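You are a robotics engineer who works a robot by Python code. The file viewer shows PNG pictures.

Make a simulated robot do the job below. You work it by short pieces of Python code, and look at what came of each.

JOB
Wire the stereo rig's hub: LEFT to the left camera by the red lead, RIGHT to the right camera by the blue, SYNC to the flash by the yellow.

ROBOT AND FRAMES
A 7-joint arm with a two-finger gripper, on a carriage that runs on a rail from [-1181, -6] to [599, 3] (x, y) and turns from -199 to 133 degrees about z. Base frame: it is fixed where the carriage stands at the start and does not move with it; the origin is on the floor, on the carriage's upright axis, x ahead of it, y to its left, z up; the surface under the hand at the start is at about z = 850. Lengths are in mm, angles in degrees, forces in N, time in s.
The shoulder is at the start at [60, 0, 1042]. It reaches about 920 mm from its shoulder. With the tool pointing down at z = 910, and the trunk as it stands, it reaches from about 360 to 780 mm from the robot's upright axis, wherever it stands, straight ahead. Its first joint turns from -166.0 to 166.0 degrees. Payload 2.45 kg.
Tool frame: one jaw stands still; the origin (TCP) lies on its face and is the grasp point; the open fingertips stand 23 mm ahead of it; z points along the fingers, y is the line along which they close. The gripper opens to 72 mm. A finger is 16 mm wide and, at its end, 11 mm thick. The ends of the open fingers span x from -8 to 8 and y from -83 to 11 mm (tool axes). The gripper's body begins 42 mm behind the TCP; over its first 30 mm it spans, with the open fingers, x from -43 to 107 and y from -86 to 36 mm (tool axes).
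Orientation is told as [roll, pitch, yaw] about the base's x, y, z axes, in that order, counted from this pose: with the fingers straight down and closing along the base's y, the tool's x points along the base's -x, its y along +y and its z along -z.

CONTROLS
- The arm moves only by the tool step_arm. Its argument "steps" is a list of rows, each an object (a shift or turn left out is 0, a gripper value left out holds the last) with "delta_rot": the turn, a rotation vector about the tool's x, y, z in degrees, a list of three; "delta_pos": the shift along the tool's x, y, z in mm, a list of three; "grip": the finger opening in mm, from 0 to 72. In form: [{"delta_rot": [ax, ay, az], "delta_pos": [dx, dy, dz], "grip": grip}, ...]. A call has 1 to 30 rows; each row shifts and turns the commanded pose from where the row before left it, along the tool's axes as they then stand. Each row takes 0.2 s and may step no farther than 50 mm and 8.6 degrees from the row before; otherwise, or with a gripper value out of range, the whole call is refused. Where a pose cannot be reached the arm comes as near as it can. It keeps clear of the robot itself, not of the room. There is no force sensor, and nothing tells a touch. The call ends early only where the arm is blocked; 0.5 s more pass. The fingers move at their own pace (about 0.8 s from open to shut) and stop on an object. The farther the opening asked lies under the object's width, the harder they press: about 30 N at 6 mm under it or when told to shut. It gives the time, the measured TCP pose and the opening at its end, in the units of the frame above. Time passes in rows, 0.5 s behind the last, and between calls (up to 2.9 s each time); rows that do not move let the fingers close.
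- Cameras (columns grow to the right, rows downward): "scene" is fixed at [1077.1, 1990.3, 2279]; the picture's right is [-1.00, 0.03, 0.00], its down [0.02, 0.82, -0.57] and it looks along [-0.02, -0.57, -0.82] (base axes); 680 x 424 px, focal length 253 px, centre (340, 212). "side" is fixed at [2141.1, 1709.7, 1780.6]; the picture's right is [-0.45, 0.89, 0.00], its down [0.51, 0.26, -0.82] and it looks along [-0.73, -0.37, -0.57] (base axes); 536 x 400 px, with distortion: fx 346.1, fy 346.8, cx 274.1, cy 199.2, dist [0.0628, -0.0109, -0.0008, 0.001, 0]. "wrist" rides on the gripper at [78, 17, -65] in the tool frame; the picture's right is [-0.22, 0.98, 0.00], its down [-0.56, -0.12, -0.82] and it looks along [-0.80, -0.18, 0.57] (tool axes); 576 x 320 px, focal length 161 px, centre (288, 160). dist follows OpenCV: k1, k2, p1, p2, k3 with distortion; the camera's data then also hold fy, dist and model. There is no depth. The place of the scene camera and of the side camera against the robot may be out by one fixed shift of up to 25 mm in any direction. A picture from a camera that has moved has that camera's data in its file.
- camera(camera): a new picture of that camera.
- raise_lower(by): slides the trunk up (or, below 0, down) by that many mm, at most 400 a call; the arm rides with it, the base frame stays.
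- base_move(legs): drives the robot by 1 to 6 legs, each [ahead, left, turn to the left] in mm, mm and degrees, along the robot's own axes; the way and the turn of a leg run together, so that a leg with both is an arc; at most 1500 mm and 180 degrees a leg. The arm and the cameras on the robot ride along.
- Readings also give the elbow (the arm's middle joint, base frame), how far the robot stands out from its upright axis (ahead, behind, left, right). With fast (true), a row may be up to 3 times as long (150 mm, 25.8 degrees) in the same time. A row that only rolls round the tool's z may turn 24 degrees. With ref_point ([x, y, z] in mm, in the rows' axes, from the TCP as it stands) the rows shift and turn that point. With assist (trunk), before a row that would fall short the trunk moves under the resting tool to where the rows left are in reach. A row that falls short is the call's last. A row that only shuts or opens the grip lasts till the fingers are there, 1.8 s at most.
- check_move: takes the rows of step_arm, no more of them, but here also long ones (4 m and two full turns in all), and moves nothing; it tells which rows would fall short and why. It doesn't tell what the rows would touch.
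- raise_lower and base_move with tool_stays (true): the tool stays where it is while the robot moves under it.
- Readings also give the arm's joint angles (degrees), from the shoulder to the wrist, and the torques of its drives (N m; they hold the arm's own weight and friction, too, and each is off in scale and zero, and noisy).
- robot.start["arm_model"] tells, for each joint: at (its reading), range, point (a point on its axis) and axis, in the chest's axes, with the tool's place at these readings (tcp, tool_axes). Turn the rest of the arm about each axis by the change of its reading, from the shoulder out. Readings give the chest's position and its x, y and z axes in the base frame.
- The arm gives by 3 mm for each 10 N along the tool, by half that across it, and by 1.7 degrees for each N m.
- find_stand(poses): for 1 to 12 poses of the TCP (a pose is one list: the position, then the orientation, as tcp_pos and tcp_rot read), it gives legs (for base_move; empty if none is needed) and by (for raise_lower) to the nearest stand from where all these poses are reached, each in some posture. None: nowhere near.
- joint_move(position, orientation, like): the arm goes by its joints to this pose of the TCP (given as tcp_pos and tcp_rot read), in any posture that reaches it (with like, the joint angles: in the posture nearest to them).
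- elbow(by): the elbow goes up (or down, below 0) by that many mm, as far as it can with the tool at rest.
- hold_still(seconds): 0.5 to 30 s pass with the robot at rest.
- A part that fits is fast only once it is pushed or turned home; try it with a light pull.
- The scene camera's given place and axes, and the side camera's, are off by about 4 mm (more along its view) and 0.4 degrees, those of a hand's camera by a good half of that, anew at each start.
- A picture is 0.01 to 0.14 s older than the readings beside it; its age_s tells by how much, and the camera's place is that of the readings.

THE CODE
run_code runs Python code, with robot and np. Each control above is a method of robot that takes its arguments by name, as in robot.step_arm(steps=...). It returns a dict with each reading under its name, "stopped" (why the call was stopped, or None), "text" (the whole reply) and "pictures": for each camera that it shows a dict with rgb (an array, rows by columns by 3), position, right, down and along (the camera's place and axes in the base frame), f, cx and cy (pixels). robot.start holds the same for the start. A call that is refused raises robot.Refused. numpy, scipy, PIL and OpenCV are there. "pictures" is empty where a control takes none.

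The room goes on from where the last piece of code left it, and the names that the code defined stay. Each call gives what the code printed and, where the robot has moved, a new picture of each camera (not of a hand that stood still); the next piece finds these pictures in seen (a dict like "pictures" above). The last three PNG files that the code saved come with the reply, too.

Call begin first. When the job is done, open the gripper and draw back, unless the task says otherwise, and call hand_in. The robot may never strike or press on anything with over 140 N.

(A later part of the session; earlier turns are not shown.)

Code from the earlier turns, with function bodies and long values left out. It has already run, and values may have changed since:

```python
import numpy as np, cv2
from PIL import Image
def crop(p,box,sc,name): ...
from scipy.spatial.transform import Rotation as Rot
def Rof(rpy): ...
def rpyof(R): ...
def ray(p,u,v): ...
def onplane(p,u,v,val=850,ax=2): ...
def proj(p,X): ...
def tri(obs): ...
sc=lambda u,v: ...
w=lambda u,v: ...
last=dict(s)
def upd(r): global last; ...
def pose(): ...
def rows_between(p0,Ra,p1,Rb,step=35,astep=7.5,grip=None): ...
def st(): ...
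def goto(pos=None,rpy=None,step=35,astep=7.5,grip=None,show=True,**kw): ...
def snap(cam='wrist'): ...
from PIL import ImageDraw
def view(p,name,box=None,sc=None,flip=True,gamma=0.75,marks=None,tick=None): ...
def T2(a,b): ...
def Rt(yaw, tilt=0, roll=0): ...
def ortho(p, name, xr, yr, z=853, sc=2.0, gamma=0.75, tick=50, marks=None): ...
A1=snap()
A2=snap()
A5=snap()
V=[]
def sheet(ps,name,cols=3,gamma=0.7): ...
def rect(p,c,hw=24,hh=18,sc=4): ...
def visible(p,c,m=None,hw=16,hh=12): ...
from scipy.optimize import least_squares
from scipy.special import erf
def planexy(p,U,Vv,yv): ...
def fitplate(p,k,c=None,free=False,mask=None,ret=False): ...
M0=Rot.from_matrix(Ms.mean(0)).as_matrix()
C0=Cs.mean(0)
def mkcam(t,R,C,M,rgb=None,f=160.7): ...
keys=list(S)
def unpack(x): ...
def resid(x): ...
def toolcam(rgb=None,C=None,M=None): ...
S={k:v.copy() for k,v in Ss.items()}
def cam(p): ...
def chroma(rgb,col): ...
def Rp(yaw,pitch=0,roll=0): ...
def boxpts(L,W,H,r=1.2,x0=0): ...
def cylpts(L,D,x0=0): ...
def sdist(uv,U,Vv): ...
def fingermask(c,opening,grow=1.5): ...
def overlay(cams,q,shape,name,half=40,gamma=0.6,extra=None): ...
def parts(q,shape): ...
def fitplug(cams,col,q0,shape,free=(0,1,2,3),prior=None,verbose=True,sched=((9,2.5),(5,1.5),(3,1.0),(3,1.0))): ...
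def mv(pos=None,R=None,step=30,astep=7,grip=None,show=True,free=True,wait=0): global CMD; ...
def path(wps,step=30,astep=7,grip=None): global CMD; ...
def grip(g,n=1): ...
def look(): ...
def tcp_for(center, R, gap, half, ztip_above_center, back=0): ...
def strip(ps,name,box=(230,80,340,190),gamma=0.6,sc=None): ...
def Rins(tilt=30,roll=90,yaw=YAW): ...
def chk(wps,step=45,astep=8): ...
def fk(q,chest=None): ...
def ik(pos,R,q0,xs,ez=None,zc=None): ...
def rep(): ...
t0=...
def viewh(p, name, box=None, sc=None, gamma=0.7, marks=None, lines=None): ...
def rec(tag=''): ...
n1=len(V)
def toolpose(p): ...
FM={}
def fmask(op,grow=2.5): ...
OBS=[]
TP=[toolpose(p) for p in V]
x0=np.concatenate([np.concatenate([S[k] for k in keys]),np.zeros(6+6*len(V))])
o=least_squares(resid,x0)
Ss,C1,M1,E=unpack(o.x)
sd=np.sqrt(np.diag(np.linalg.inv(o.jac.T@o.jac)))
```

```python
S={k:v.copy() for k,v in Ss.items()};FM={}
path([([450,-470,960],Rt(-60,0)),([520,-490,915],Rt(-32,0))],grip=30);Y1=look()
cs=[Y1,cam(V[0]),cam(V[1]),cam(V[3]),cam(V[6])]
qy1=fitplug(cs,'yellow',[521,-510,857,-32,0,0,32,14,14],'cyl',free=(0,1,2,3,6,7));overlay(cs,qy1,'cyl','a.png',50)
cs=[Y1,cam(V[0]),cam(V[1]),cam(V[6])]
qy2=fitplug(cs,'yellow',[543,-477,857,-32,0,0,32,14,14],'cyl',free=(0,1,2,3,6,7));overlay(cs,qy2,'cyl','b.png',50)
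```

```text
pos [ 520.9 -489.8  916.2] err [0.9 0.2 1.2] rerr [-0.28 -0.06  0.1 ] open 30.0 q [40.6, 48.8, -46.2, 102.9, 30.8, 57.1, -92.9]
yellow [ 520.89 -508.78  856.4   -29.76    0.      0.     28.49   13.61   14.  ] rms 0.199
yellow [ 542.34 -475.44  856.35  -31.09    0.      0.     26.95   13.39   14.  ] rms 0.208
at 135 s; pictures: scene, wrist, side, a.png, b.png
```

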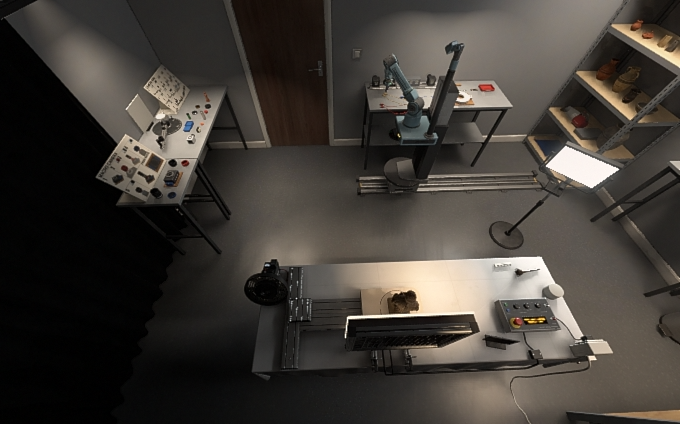

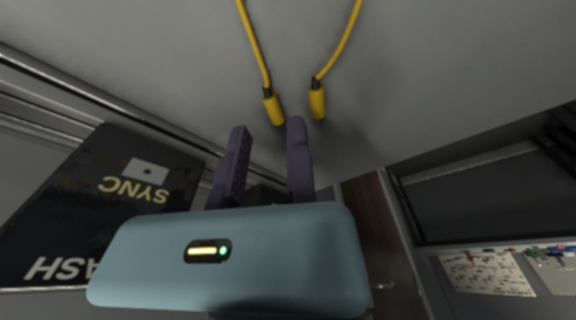

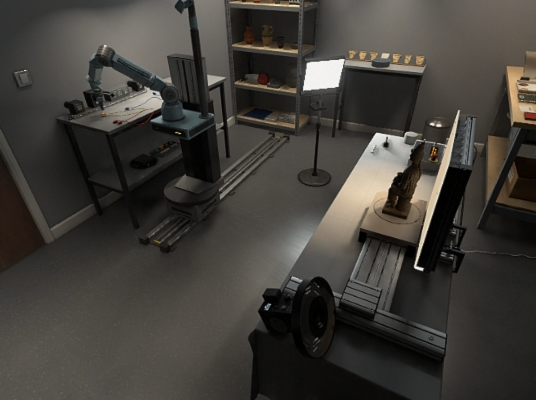

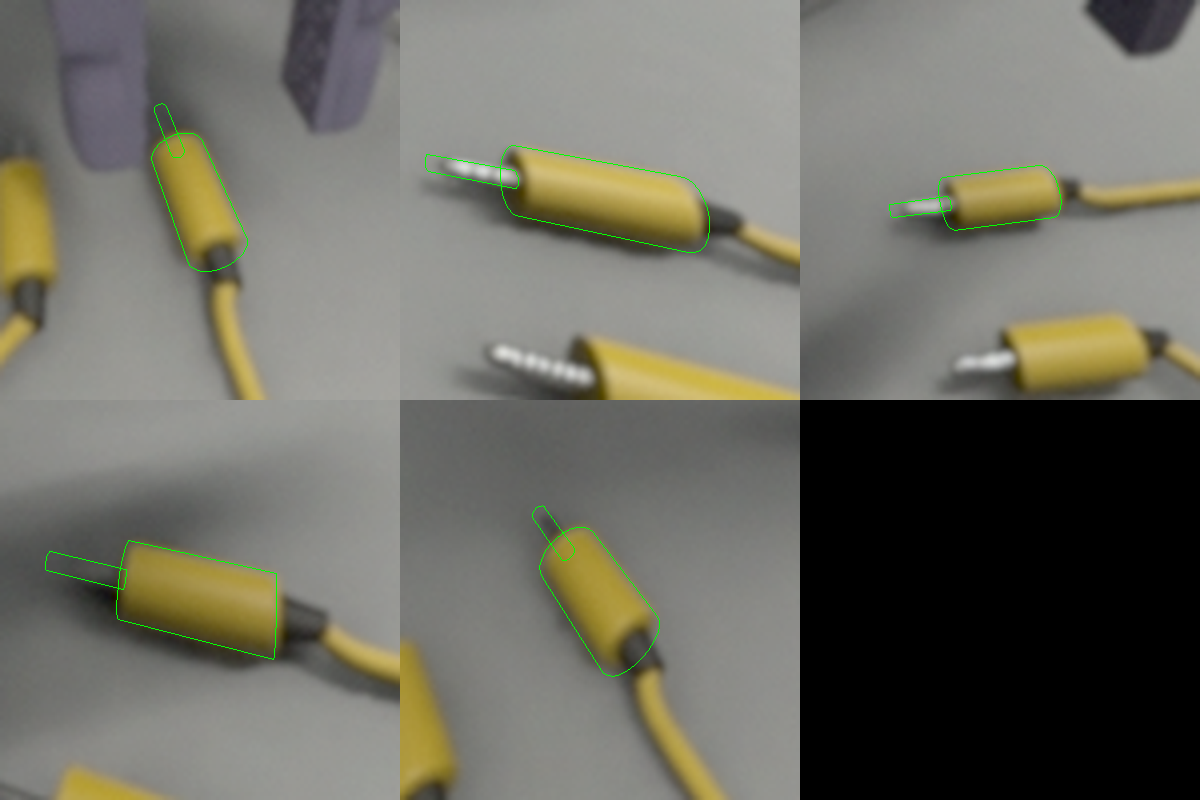

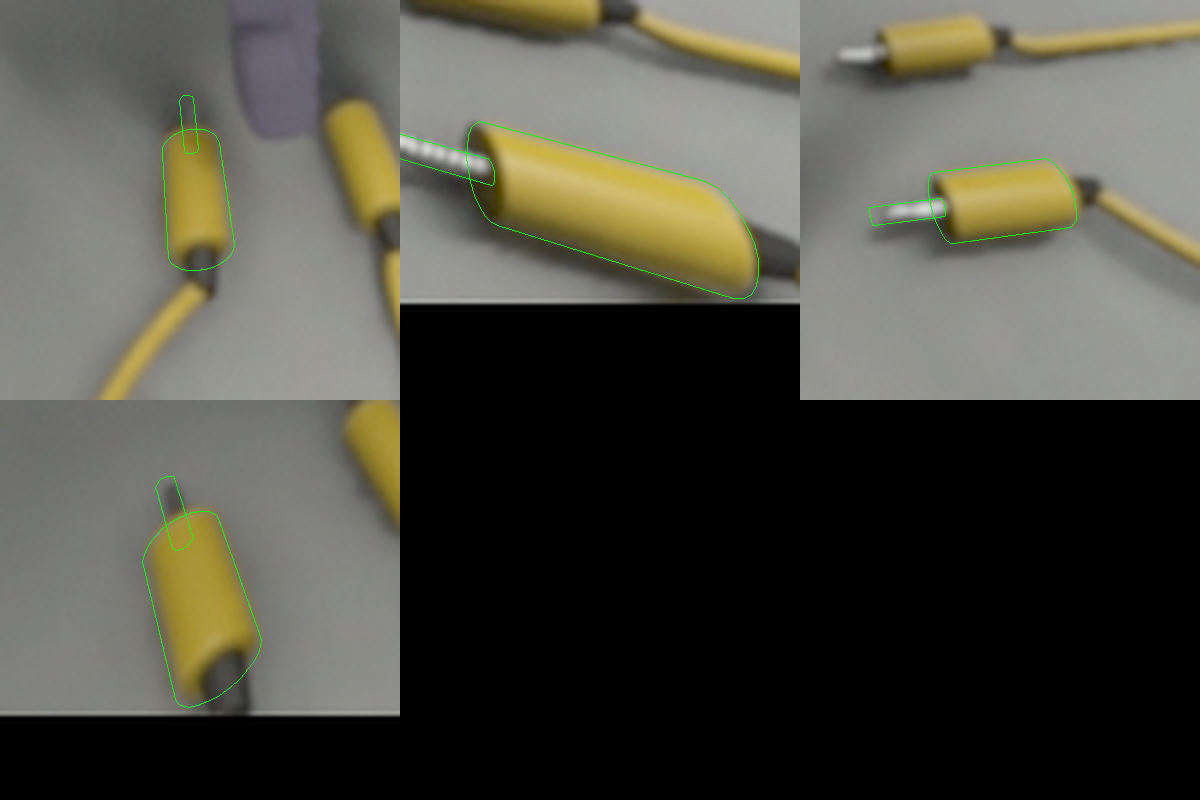

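```python
def rectwide(c,name,x0,x1,y,z0=850,z1=1010,sc=3):
    xs=np.arange(x1,x0,-1/sc);zs=np.arange(z1,z0,-1/sc);X,Z=np.meshgrid(xs,zs)
    uv=(proj(c,np.stack([X.ravel(),np.full(X.size,y),Z.ravel()],1))-0.5).astype(np.float32)
    im=Image.fromarray((255*(cv2.remap(c['rgb'],uv[:,0].reshape(X.shape),uv[:,1].reshape(X.shape),cv2.INTER_CUBIC)/255.)**0.6).astype(np.uint8));d=ImageDraw.Draw(im)
    for x in range(-100,800,20):
        if x0<x<x1: d.text(((x1-x)*sc,0),str(x),fill='cyan');d.line([((x1-x)*sc,10),((x1-x)*sc,20)],fill='cyan')
    for z in range(z0,z1,10): d.text((0,(z1-z)*sc-5),str(z),fill='cyan');d.line([(22,(z1-z)*sc),(32,(z1-z)*sc)],fill='cyan')
    return np.array(im)
Image.fromarray(np.vstack([rectwide(cam(V[7]),None,260,700,-598),rectwide(cam(V[13]),None,-60,380,-599)])).save('a.png')
Image.fromarray(np.vstack([rectwide(cam(V[3]),None,260,700,-597)])).save('b.png')
```

```text
at 135 s; pictures: a.png, b.png
```

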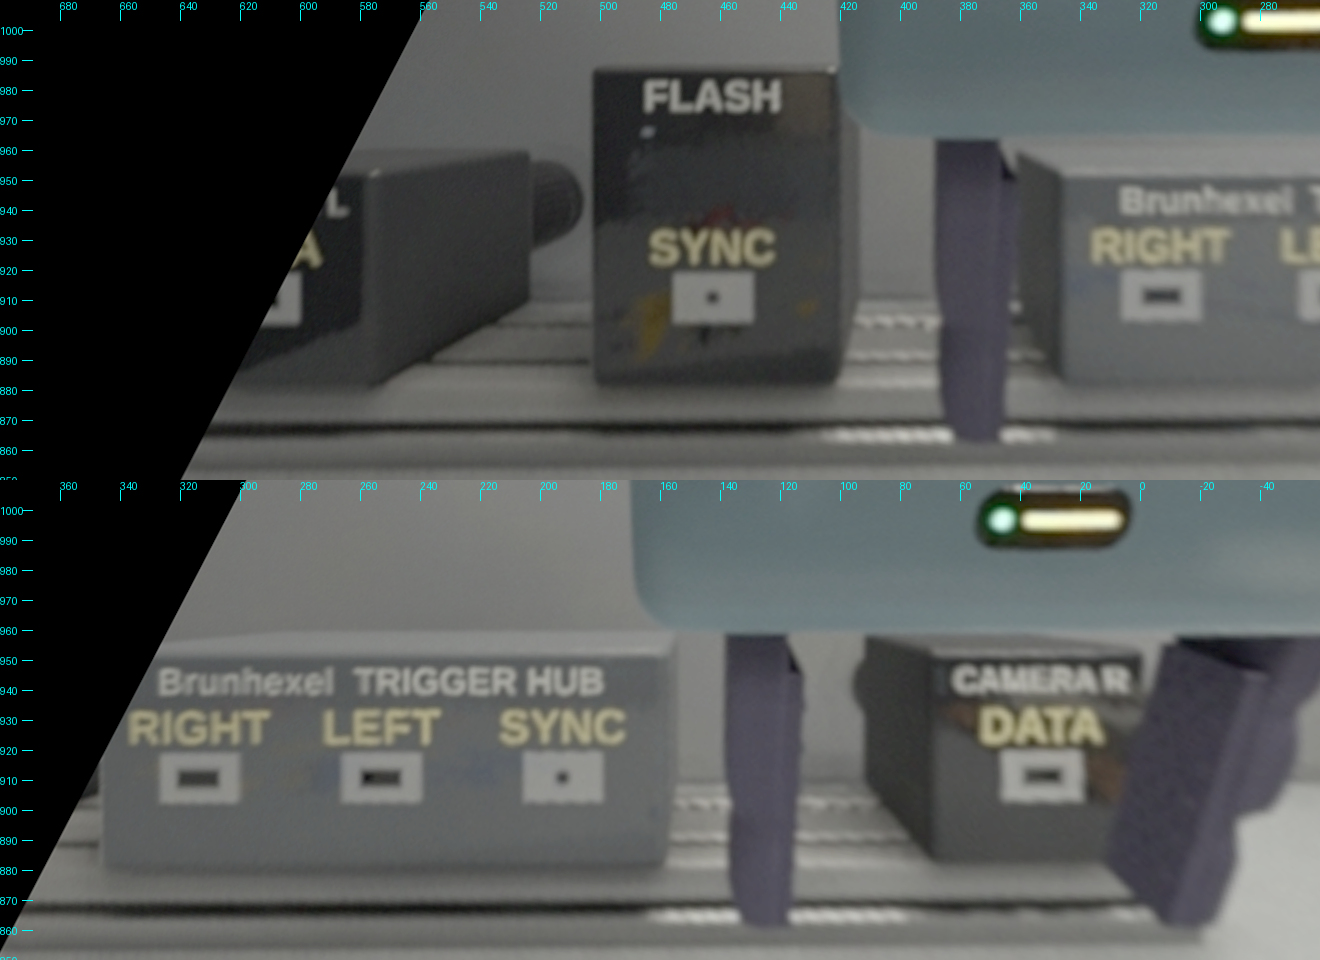

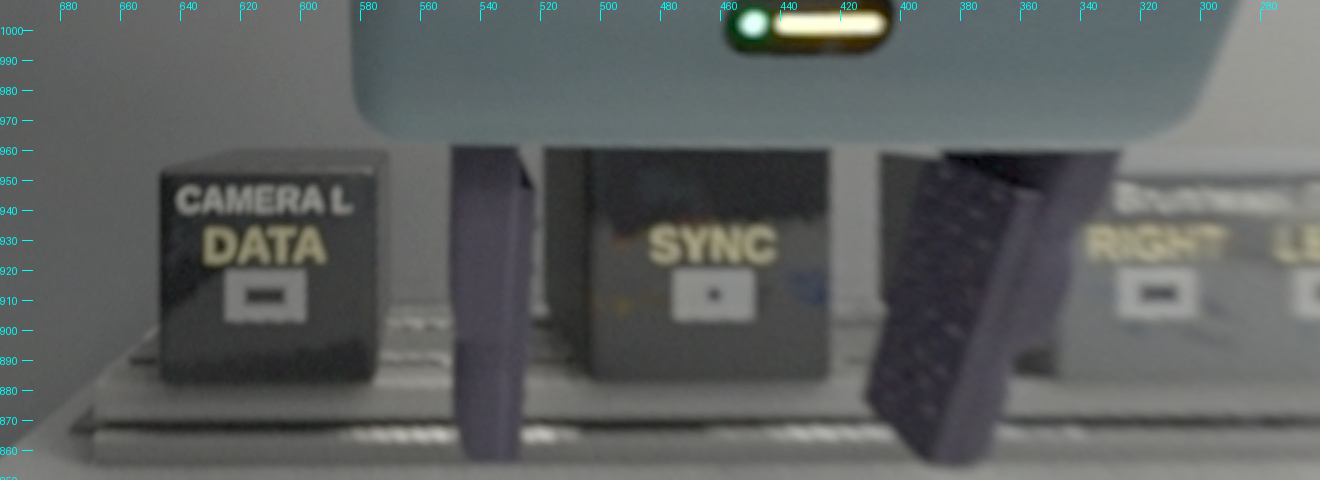

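```python
BOX={'flash':([421,-670,850],[503,-597.8,988]),'camL':([577,-700,850],[647,-597,954]),'hub':([157,-670,850],[347,-598.5,953]),'camR':([-3,-700,850],[68,-599.8,954]),'rail':([-30,-680,850],[672,-597,882]),'table':([-660,-730,800],[705,-250,850.3])}
def grid(xs,ys,zs): return np.array([(x,y,z) for x in xs for y in ys for z in zs],float)
ang=np.linspace(0,2*np.pi,16,endpoint=False)
HP={'body':grid(np.linspace(-43,43,5),np.linspace(-86,36,9),(-42,-57,-72)),'cam':grid((43,75,107),(-5,15,36),(-42,-57,-72)),'wrist':np.array([(45*np.cos(a),45*np.sin(a),z) for a in ang for z in(-80,-120,-160,-200)])}
def clear(pos,R,op=12,show=True):
    H=dict(HP);H['fingers']=grid((-8,8),(0,11,-op,-op-11),(23,10,-10,-40));out=[]
    for hn,P_ in H.items():
        W=P_@R.T+pos
        for bn,(lo,hi) in BOX.items():
            d=np.maximum(np.array(lo)-W,W-np.array(hi));dd=np.where((d>0).any(1),np.linalg.norm(np.maximum(d,0),axis=1),d.max(1)).min()
            if dd<15: out.append((hn,bn,round(float(dd),1)))
    if show: print('clear',out)
    return out
R=Rt(-32);pg=tcp_for([520.9,-508.8,856.4],R,1.5,6,-4);clear(pg,R)
R2=Rt(-75);p2=tcp_for([430,-535,856.4],R2,0,6,-3.5);clear(p2,R2)
R3=Rt(-70);p3=tcp_for([485,-530,856.4],R3,0,6,-3.5);clear(p3,R3)
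mv(pg+[0,0,15],R,grip=24);mv(pg,step=8);L=[look()];grip(0,2);L.append(look())
path([(pg+[0,0,12],R),(np.array([490,-505,890]),Rt(-55)),(p2+[0,0,12],R2)],step=15);mv(p2,step=5);L.append(look())
grip(24,1);mv(p2+R2[:,1]*2);mv(p2+R2[:,1]*2+[0,0,35],step=15);L.append(look());strip(L,'a.png',(220,70,330,180))
```

```text
clear [('body', 'flash', 11.0), ('fingers', 'table', 2.1)]
clear [('fingers', 'table', 2.6)]
clear [('body', 'flash', 0.0), ('fingers', 'table', 2.6)]
pos [ 525.2 -502.5  890.9] err [ 0.33 -0.06  0.5 ] rerr [-0.28 -0.06  0.1 ] open 23.9 tau [-0.38, -26.95, -6.55, -7.33, 0.12, 0.05, -0.01]
pos [ 524.7 -503.   875.1] err [-0.17 -0.56 -0.3 ] rerr [-0.17  0.03  0.08] open 23.9 tau [0.3, -26.34, -6.04, -8.18, 0.12, 0.02, -0.08]
opening 11.7 [524.6, -502.9, 875.1]
pos [ 435.1 -533.2  888.9] err [-0.7   0.25  1.  ] rerr [-0.04 -0.22  0.1 ] open 11.7 q [48.1, 58.2, -54.4, 97.9, 39.2, 65.5, -68.3]
pos [ 434.8 -532.7  876.1] err [-1.    0.75  0.2 ] rerr [-0.04 -0.22  0.2 ] open 11.7 tau [-0.51, -26.9, -7.53, -7.14, 0.05, 0.06, -0.04]
opening 23.5 [434.9, -532.7, 876.1]
pos [ 438.  -532.3  877.6] err [0.27 0.63 1.7 ] rerr [-0.04 -0.18  0.16] open 23.5 tau [0.12, -26.18, -7.84, -7.05, 0.03, 0.08, -0.01]
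pos [ 436.4 -531.6  913.4] err [-1.33  1.33  2.5 ] rerr [-0.03 -0.14  0.13] open 23.5 tau [0.23, -25.52, -7.37, -8.41, -0.01, 0.14, 0.0]
at 144 s; pictures: scene, wrist, side, a.png
```

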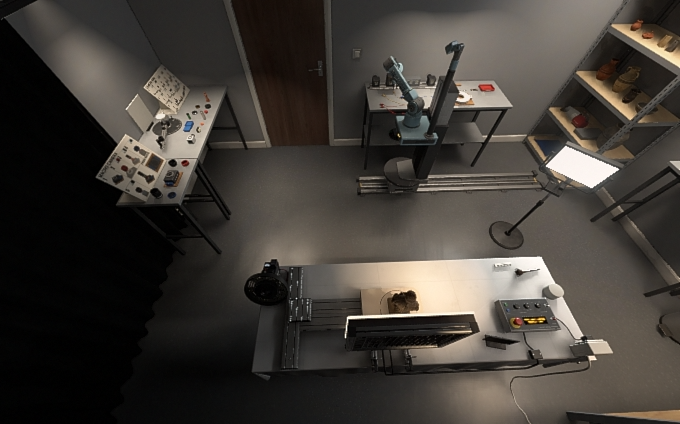

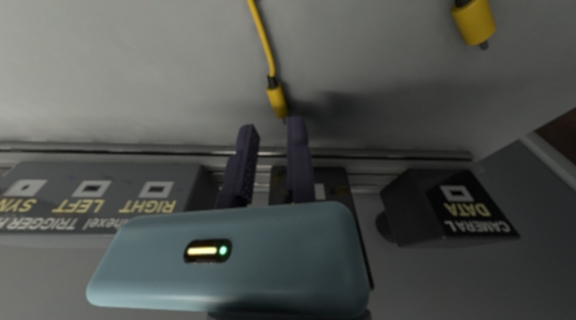

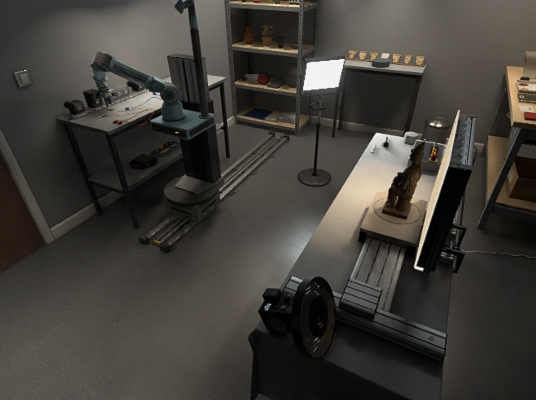

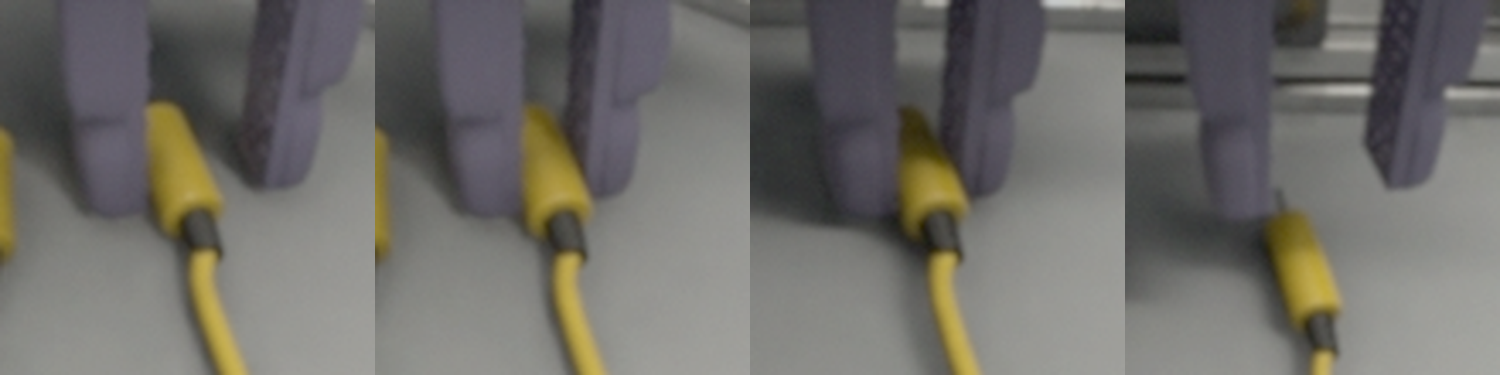

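```python
Y2=L[-1]
YL,YD=26.,12.
R=Rt(-32);pg=tcp_for([542.3,-475.4,856.4],R,1.5,6,-4)
path([([470,-500,915],Rt(-65)),(pg+[0,0,25],R)]);Y3=look()
q=fitplug([Y2,Y3],'yellow',[542.3,-475.4,856.4,-31,0,0,27,13,13],'cyl',free=(0,1,3))
R=Rt(q[3]);pg=tcp_for(q[:3],R,1.5,6,-4);clear(pg,R)
R3=Rt(-80);p3=tcp_for([478,-528,856.4],R3,0,6,-3.5);clear(p3,R3);clear([505,-500,890],Rt(-65))
mv(pg+[0,0,12],R);mv(pg,step=8);L=[look()];grip(0,2);L.append(look())
path([(pg+[0,0,12],R),(np.array([505,-500,890]),Rt(-65)),(p3+[0,0,12],R3)],step=15);mv(p3,step=5);L.append(look())
grip(22,1);mv(p3+R3[:,1]*2);mv(p3+R3[:,1]*2+[0,0,35],step=15);L.append(look());strip(L,'a.png',(220,70,330,180))
path([([480,-470,980],Rt(-90)),([430,-370,1100],Rt(-90,-40))],grip=72);W5=look();ortho(W5,'b.png',(0,720),(-640,-180));
```

```text
pos [ 546.3 -469.6  901.3] err [ 0.03 -0.56  0.9 ] rerr [-0.2   0.24 -0.1 ] open 23.5 q [36.8, 49.6, -45.9, 105.1, 33.5, 54.7, -90.5]
yellow [ 542.41 -475.31  856.4   -32.07    0.      0.     27.     13.     13.  ] rms 0.136
clear [('fingers', 'table', 2.1)]
clear [('fingers', 'table', 2.6)]
clear []
pos [ 545.8 -469.9  887.6] err [-0.59 -0.94  0.2 ] rerr [-0.2   0.24 -0.13] open 23.5 tau [-0.36, -25.54, -5.71, -6.75, 0.21, 0.04, -0.13]
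pos [ 545.6 -471.   876. ] err [-0.79 -2.04  0.6 ] rerr [-0.11  0.28 -0.11] open 23.5 tau [0.52, -25.21, -5.94, -7.52, 0.19, 0.08, -0.05]
opening 11.8 [547.2, -468.4, 875.8]
pos [ 486.1 -527.4  888.1] err [ 2.19 -0.44  0.2 ] rerr [ 0.12 -0.08 -0.1 ] open 11.8 q [42.2, 59.4, -56.0, 97.1, 39.7, 67.4, -58.9]
pos [ 483.7 -526.1  877.9] err [-0.21  0.86  2.  ] rerr [ 0.02 -0.1   0.  ] open 11.8 tau [0.78, -26.31, -7.45, -7.05, 0.08, 0.0, -0.09]
opening 22.4 [483.6, -526.3, 877.8]
pos [ 487.3 -526.8  875.3] err [ 1.42 -0.19 -0.6 ] rerr [ 0.01 -0.08  0.  ] open 22.4 tau [0.31, -26.61, -8.16, -6.88, 0.05, 0.14, -0.02]
pos [ 485.2 -525.8  911.1] err [-0.68  0.81  0.2 ] rerr [ 0.01 -0.06  0.  ] open 22.4 tau [-0.23, -26.14, -8.14, -7.26, 0.01, 0.18, -0.01]
pos [ 430.8 -370.7 1099.5] err [ 0.8 -0.7 -0.5] rerr [-0.1  0.  -0.3] open 72.2 q [43.9, 35.1, -55.3, 100.0, -24.4, 124.9, -61.7]
at 157 s; pictures: scene, wrist, side, a.png, b.png
```

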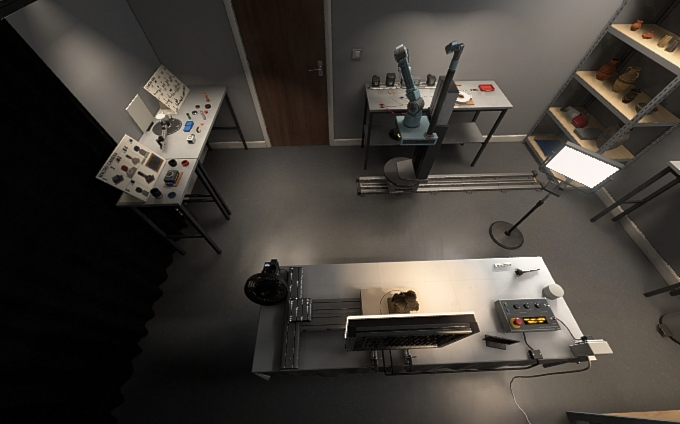

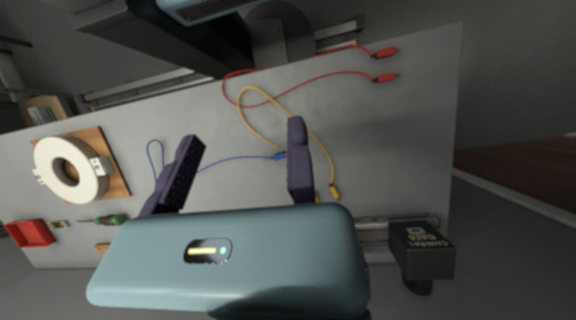

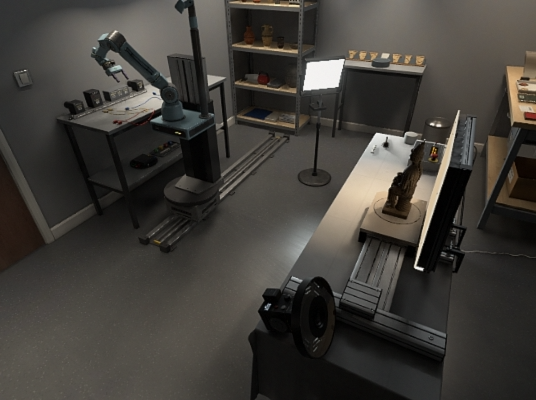

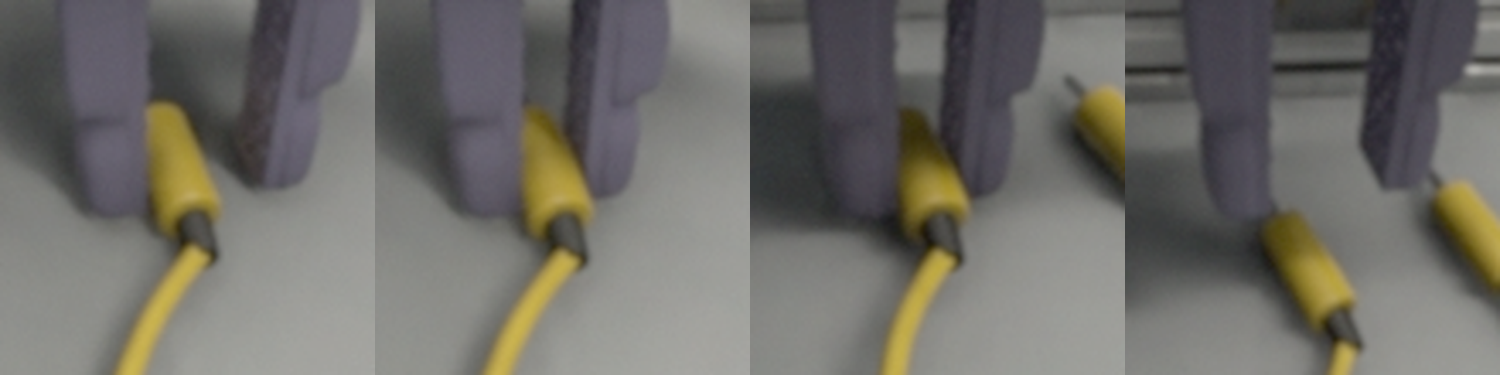

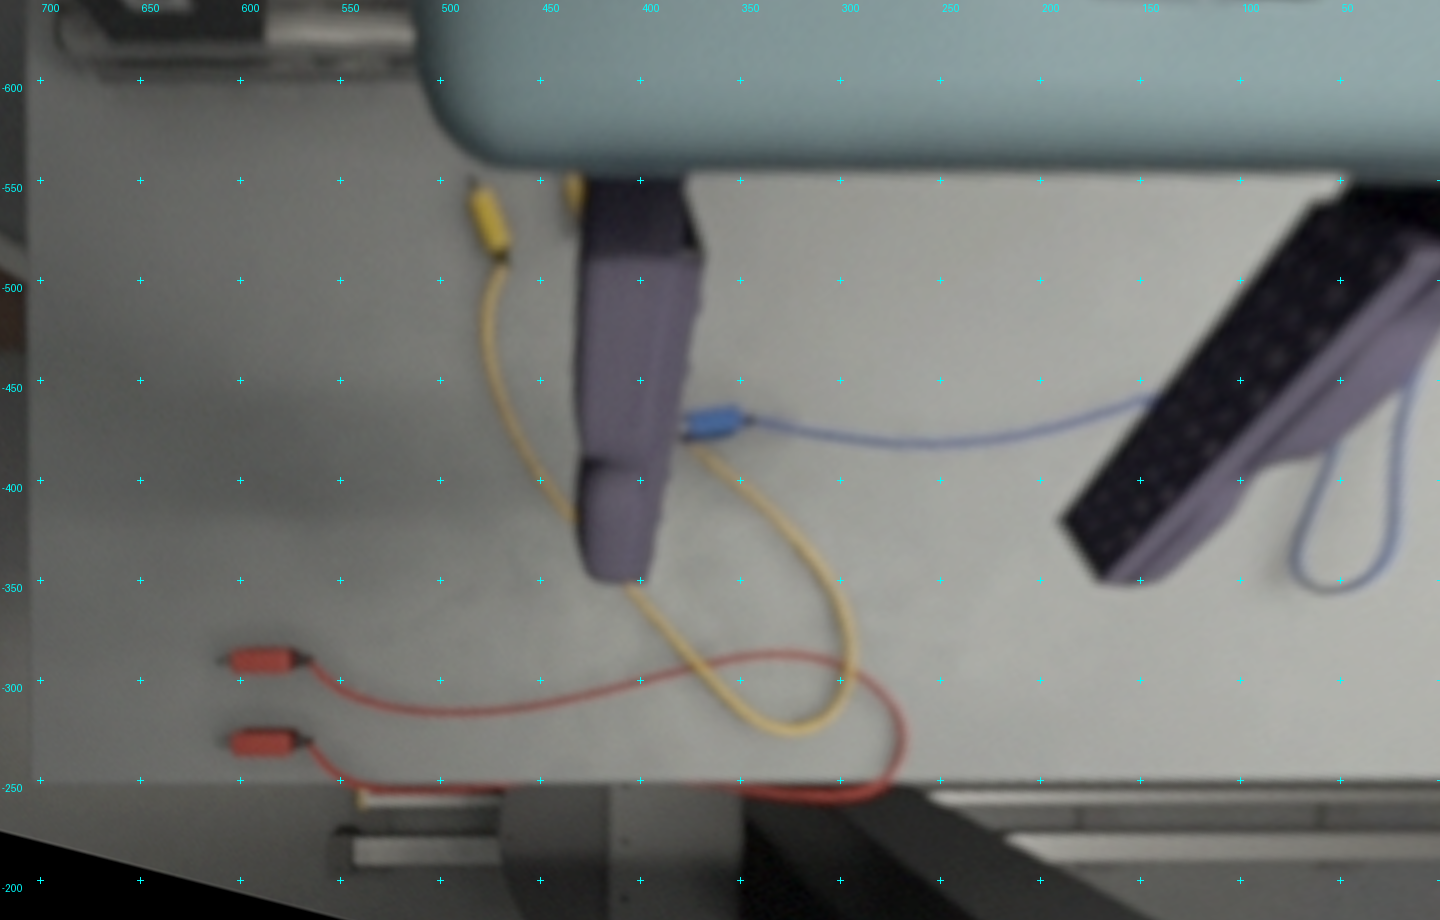

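```python
R=Rt(0,0,-8)
chk([([340,-330,1000],Rt(-30,0,0)),([325,-272,930],R),([325,-270,876],R),([345,-350,890],Rt(0))])
path([([380,-350,1030],Rt(-45,-10)),([335,-290,935],Rt(0,0,-8))],grip=24);rep();Y4=look()
mv([325,-268,900],R);Y5=look();view(Y5,'a.png');ortho(Y5,'b.png',(270,400),(-340,-230),z=855,sc=6,tick=10);ortho(Y4,'c.png',(270,400),(-340,-230),z=855,sc=6,tick=10);
```

```text
every row is in reach
pos [ 335.7 -289.2  936.3] err [0.7 0.8 1.3] rerr [0.3 0.  0.1] open 23.7 q [66.3, 23.2, -32.3, 140.9, 14.4, 34.3, -127.6]
   fk [ 335.94 -290.57  934.82] elbow [ 414. -182. 1401.] ax6 [ 0.69 -0.45 -0.57] q [66.3, 23.2, -32.3, 140.9, 14.4, 34.3, -127.6]
pos [ 327.  -265.9  901. ] err [2.  2.1 1. ] rerr [ 0.3 -0.1 -0.2] open 23.7 tau [-0.27, -16.81, -1.76, -4.91, 0.08, 0.23, 0.01]
a.png box [0, 0, 576, 320] sc 2.431 size (1400, 777)
at 161 s; pictures: scene, wrist, side, a.png, b.png, c.png
```

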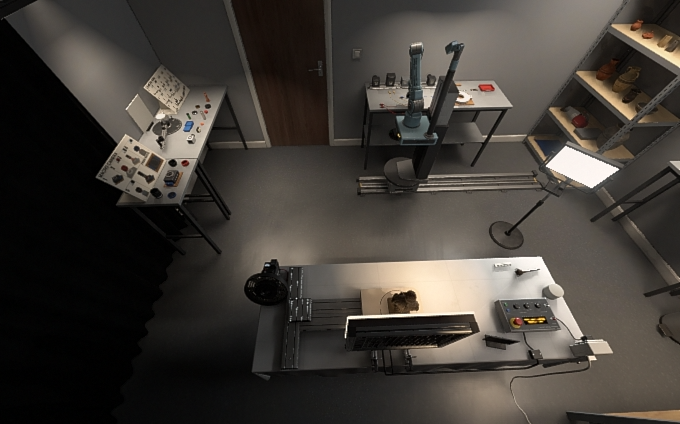

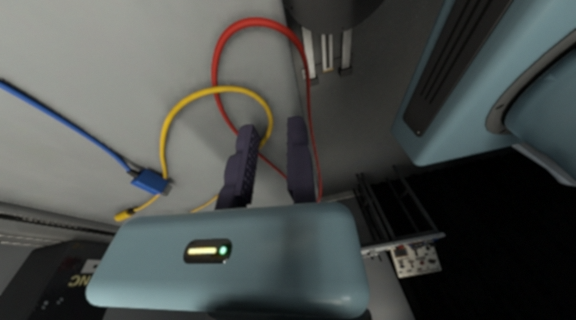

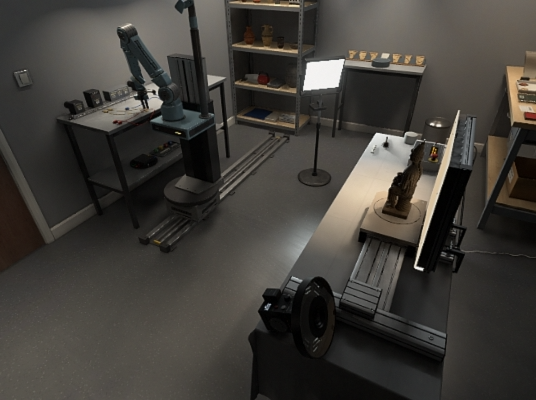

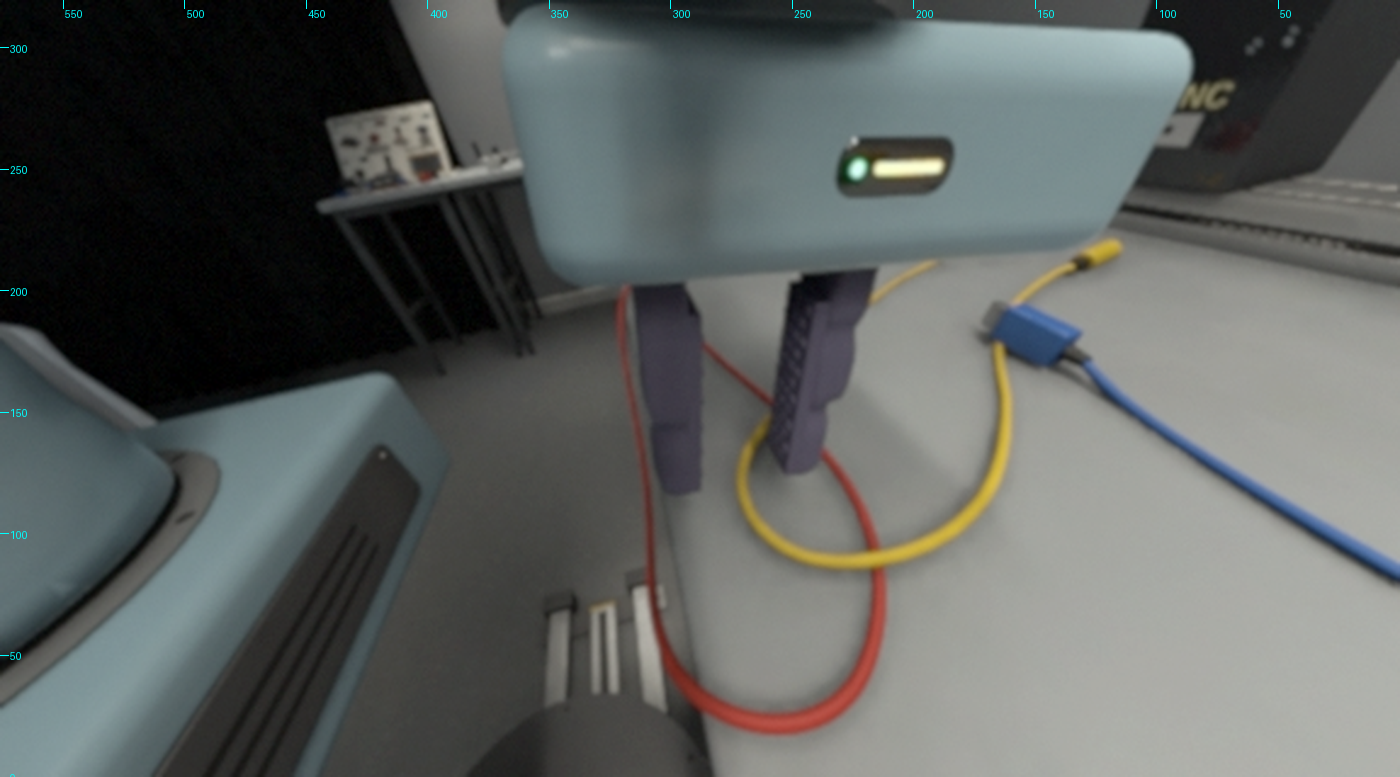

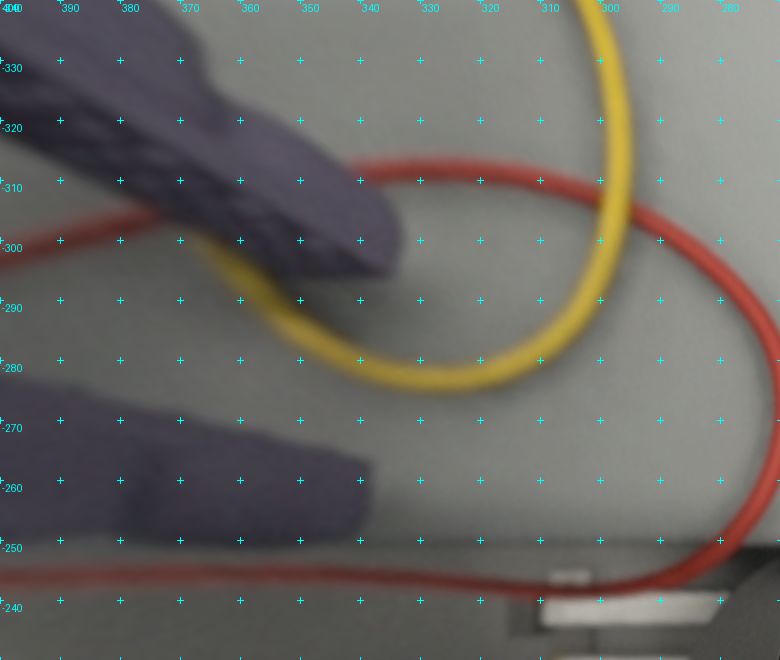

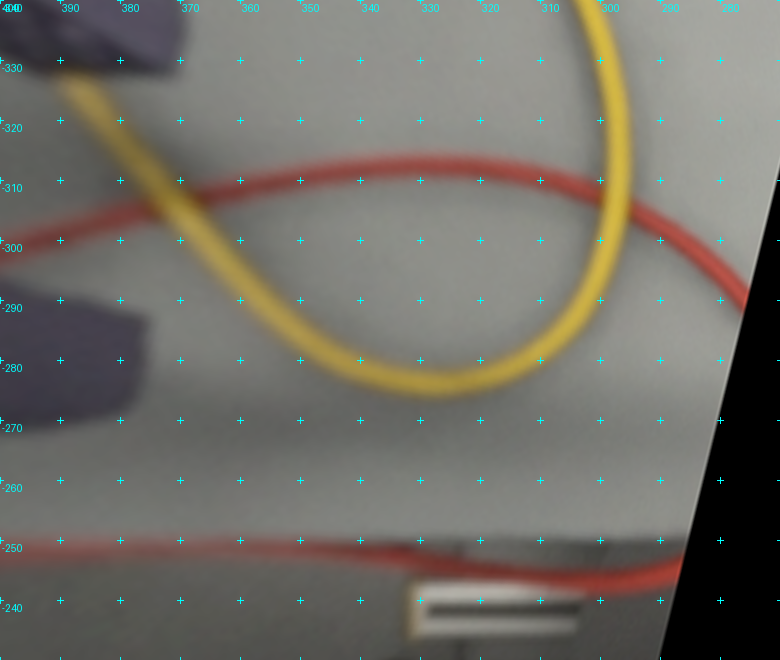

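```python
R=Rt(0,0,-5);tip=np.array([327,-273,852.6]);pg=tip-23*R[:,2]
mv(pg+[0,0,12],R,grip=14);mv(pg,step=6);L=[look()];grip(0,2);L.append(look())
path([(pg+[0,0,14],R),([345,-320,890],Rt(0)),([350,-355,886],Rt(0)),([350,-355,876],Rt(0))],step=12);L.append(look())
grip(16,1);mv([350,-353,876]);mv([350,-350,920],step=15);L.append(look());strip(L,'a.png',(220,70,330,180))
path([([400,-360,1000],Rt(-45,-10)),([470,-370,1080],Rt(-90,-35))],grip=72);W5=look();ortho(W5,'b.png',(0,720),(-640,-180));
```

```text
pos [ 328.6 -273.9  889.4] err [1.6  1.1  1.89] rerr [ 0.2 -0.  -0.2] open 13.8 tau [0.7, -17.63, -0.74, -4.02, 0.22, 0.09, -0.06]
pos [ 327.6 -274.4  875.7] err [0.6  0.6  0.19] rerr [ 0.16 -0.   -0.06] open 13.8 tau [0.63, -17.2, -0.79, -2.99, 0.2, 0.13, -0.11]
opening 2.7 [327.6, -274.5, 875.7]
pos [ 350.2 -355.1  876.3] err [ 0.2 -0.1  0.3] rerr [ 0.1  0.2 -0.1] open 2.7 q [76.2, 33.3, -17.8, 135.4, 32.5, 18.3, -132.0]
opening 15.6 [349.0, -354.2, 873.6]
pos [ 350.1 -353.2  874.7] err [ 0.1 -0.2 -1.3] rerr [ 0.1  0.2 -0.1] open 15.6 tau [-0.1, -19.98, -1.45, -5.26, 0.14, 0.12, -0.04]
pos [ 350.3 -349.2  919.7] err [ 0.3  0.8 -0.3] rerr [-0.02  0.16 -0.08] open 15.6 tau [0.47, -17.37, -1.59, -6.82, 0.07, 0.2, -0.06]
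pos [ 470.6 -371.  1081.3] err [ 0.6 -1.   1.3] rerr [-0.2  0.  -0.2] open 72.0 q [36.5, 37.3, -59.5, 101.7, -14.3, 117.7, -56.3]
at 173 s; pictures: scene, wrist, side, a.png, b.png
```

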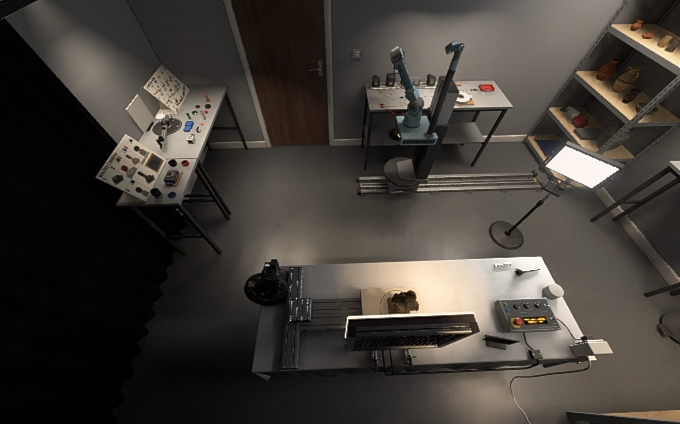

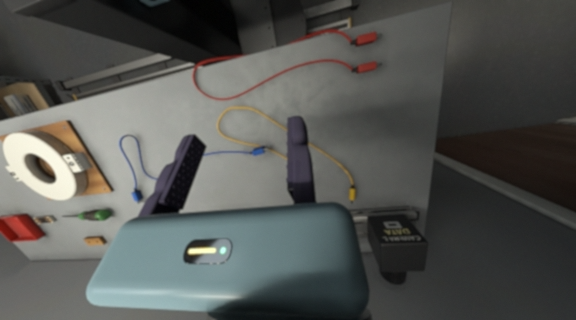

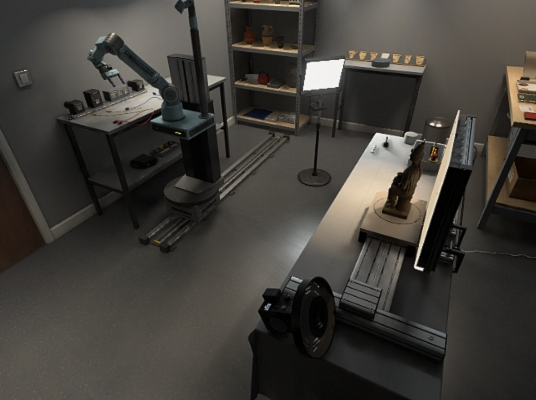

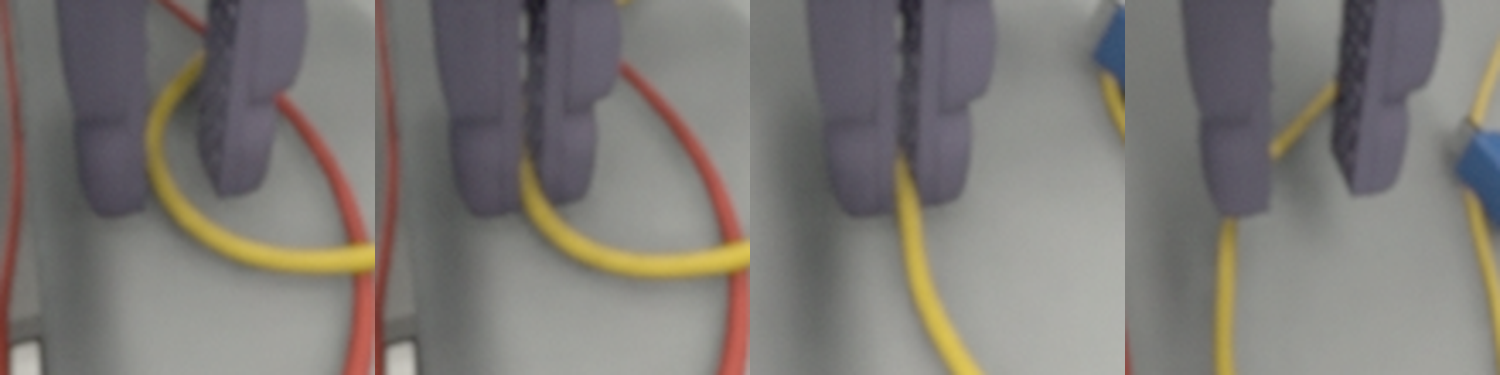

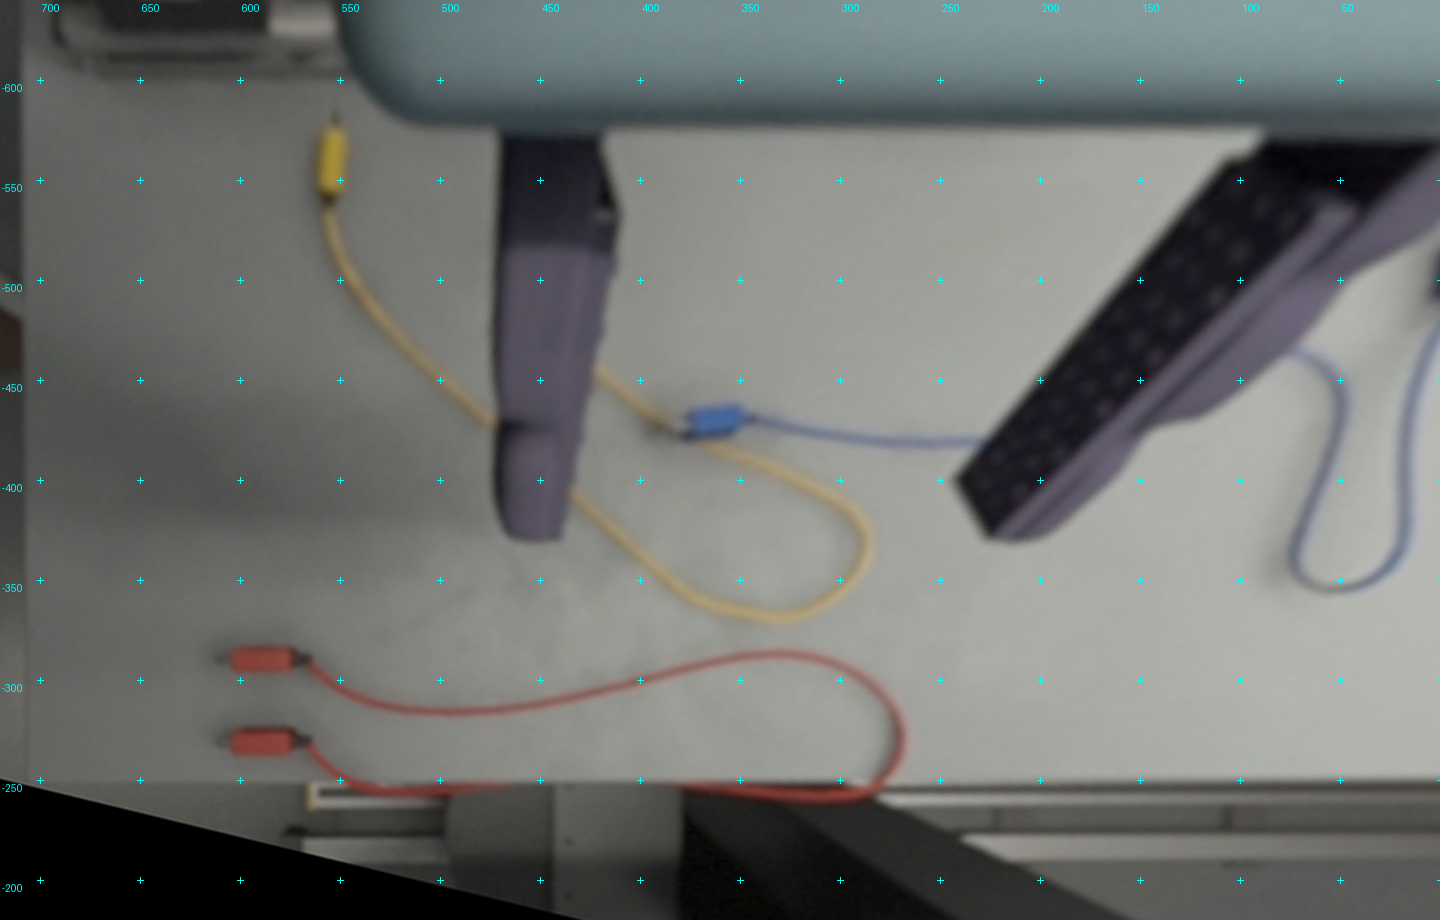

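```python
def fit2(cams,q0,shape,free=(0,1,2,3),prior=None,verbose=True,lw=0.35,shift=0.0,its=3,band=4.5):
    # shaded-face fit; q = x,y,z,yaw,pitch,roll,L,W,H ; shift>0 lets each view slide by that many px (1 sigma)
    q=np.array(q0,float);free=list(free);U,Vv=np.meshgrid(np.arange(576)+.5,np.arange(320)+.5)
    so=lambda d,s=1.3:0.5-0.5*erf(d/s)
    def layers(c,q,u,v):
        R=Rp(*q[3:6]);W=lambda P_:proj(c,P_@R.T+q[:3]);cl=R.T@(c['position']-q[:3]);Ps=parts(q,shape)
        Ps[2]=np.vstack([cylpts(0.1,7.6,-q[6]/2),cylpts(0.1,5,-q[6]/2-BOOT)])
        ab,at,ao=[so(sdist(W(P_),u,v)) for P_ in Ps];fs=[]
        if shape=='box':
            h=q[6:9]/2
            for a in range(3):
                if vis[id(c)][a]:
                    sg=np.sign(cl[a]);pts=grid(*[(sg*h[a],) if b==a else (-h[b],h[b]) for b in range(3)]);fs.append(so(sdist(W(pts),u,v))+1e-4)
        else:
            e=so(sdist(W(cylpts(0.01,q[7],np.sign(cl[0])*q[6]/2)),u,v));d=sdist(W(Ps[0]),u,v)
            ax=W(np.array([[-10,0,0],[10.,0,0]]));n=np.array([ax[1,1]-ax[0,1],ax[0,0]-ax[1,0]]);n/=np.linalg.norm(n);w=((u-ax[0,0])*n[0]+(v-ax[0,1])*n[1]);w=np.clip(w/(160*q[7]/2/np.linalg.norm(cl)),-1,1)
            fs=[e+1e-4,(1-e)*(1-w)**2/4+1e-4,(1-e)*(1-w*w)/2+1e-4,(1-e)*(1+w)**2/4+1e-4]
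        fs=np.array(fs);fs/=fs.sum(0)
        if cl[0]<0: Ls=[ao]+list(fs*ab*(1-ao))+[at*(1-ab)*(1-ao)]
        else: Ls=[at]+list(fs*ab*(1-at))+[ao*(1-ab)*(1-at)]
        bg=1-np.sum(Ls,0);x=(u-u.mean())/20;y=(v-v.mean())/20
        return np.array(Ls+[bg,bg*x,bg*y,bg*x*x,bg*x*y,bg*y*y]).T
    sh=np.zeros((len(cams),2))
    for it in range(its):
        sel=[];vis={}
        for c,s_ in zip(cams,sh):
            R=Rp(*q[3:6]);cl=R.T@(c['position']-q[:3]);vis[id(c)]=abs(cl)>q[6:9]/2+4
            d=sdist(proj(c,parts(q,shape)[0]@R.T+q[:3])+s_,U,Vv);m=(d<band)&~fmask(c['open'],1.5)
            a=c['rgb'][m].astype(float);Y=np.stack([a[:,0]-a[:,1],a[:,2]-a[:,1],lw*a.mean(1)],1);Y/=np.percentile(np.abs(Y[:,:2]).max(1),85)
            sel.append((c,U[m],Vv[m],Y))
        def f(x):
            qq=q.copy();qq[free]=x[:len(free)];ss=x[len(free):].reshape(-1,2) if shift else sh;r=[]
            for (c,u,v,Y),s_ in zip(sel,ss):
                A=layers(c,qq,u-s_[0],v-s_[1]);co=np.linalg.solve(A.T@A+1e-3*np.eye(A.shape[1]),A.T@Y);r.append((A@co-Y).ravel())
            if shift: r.append(ss.ravel()/shift*0.1)
            if prior is not None: r.append((qq-np.array(q0))[free]/np.array(prior)[free]*0.1)
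            return np.concatenate(r)
        o=least_squares(f,np.concatenate([q[free],sh.ravel() if shift else []]),loss='soft_l1',f_scale=0.1,max_nfev=30);q[free]=o.x[:len(free)]
        if shift: sh=o.x[len(free):].reshape(-1,2)
    if verbose: print('fit2',q,'rms',round(float(o.fun.std()),3),'shifts',sh.round(1).tolist() if shift else '')
    return q
BOOT=9.
R=Rt(0,30);pg=tcp_for([586,-311.5,858.7],R,1.5,5.5,-2.4,0.5);clear(pg,R)
path([([540,-330,980],Rt(-30,10)),(pg+[0,0,35],R)],grip=24);rep();RA1=look()
mv(pg+[0,0,18]);RA2=look()
cs=[cam(A1),cam(A2),cam(A5),RA1,RA2]
qA=fit2(cs,[586,-311.5,858.5,0,0,90,26.5,17,11],'box',free=range(9),shift=0.7);overlay(cs,qA,'box','a.png')
```

```text
clear [('cam', 'table', 8.8), ('fingers', 'table', 2.0)]
pos [ 574.3 -306.1  909.8] err [ 0.3  -1.6  -1.42] rerr [-0.17 -0.4  -0.1 ] open 24.0 q [50.3, 30.4, -20.4, 139.9, 82.0, 44.0, -168.2]
   fk [ 572.95 -304.8   912.02] elbow [ 495. -190. 1374.] ax6 [ 0.4  -0.85 -0.34] q [50.3, 30.4, -20.4, 139.9, 82.0, 44.0, -168.2]
pos [ 574.2 -304.6  894.8] err [ 0.2  -0.1   0.58] rerr [-0.17 -0.4  -0.2 ] open 24.0 tau [-0.52, -18.68, -1.56, -5.39, 0.33, 0.58, -0.15]
fit2 [ 584.04 -311.26  856.96    0.14   -1.77   89.5    27.78   16.82   11.26] rms 0.1 shifts [[-0.3, 1.3], [1.7, 1.6], [1.5, 1.6], [-1.0, 1.3], [0.4, 2.4]]
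at 177 s; pictures: scene, wrist, side, a.png
```

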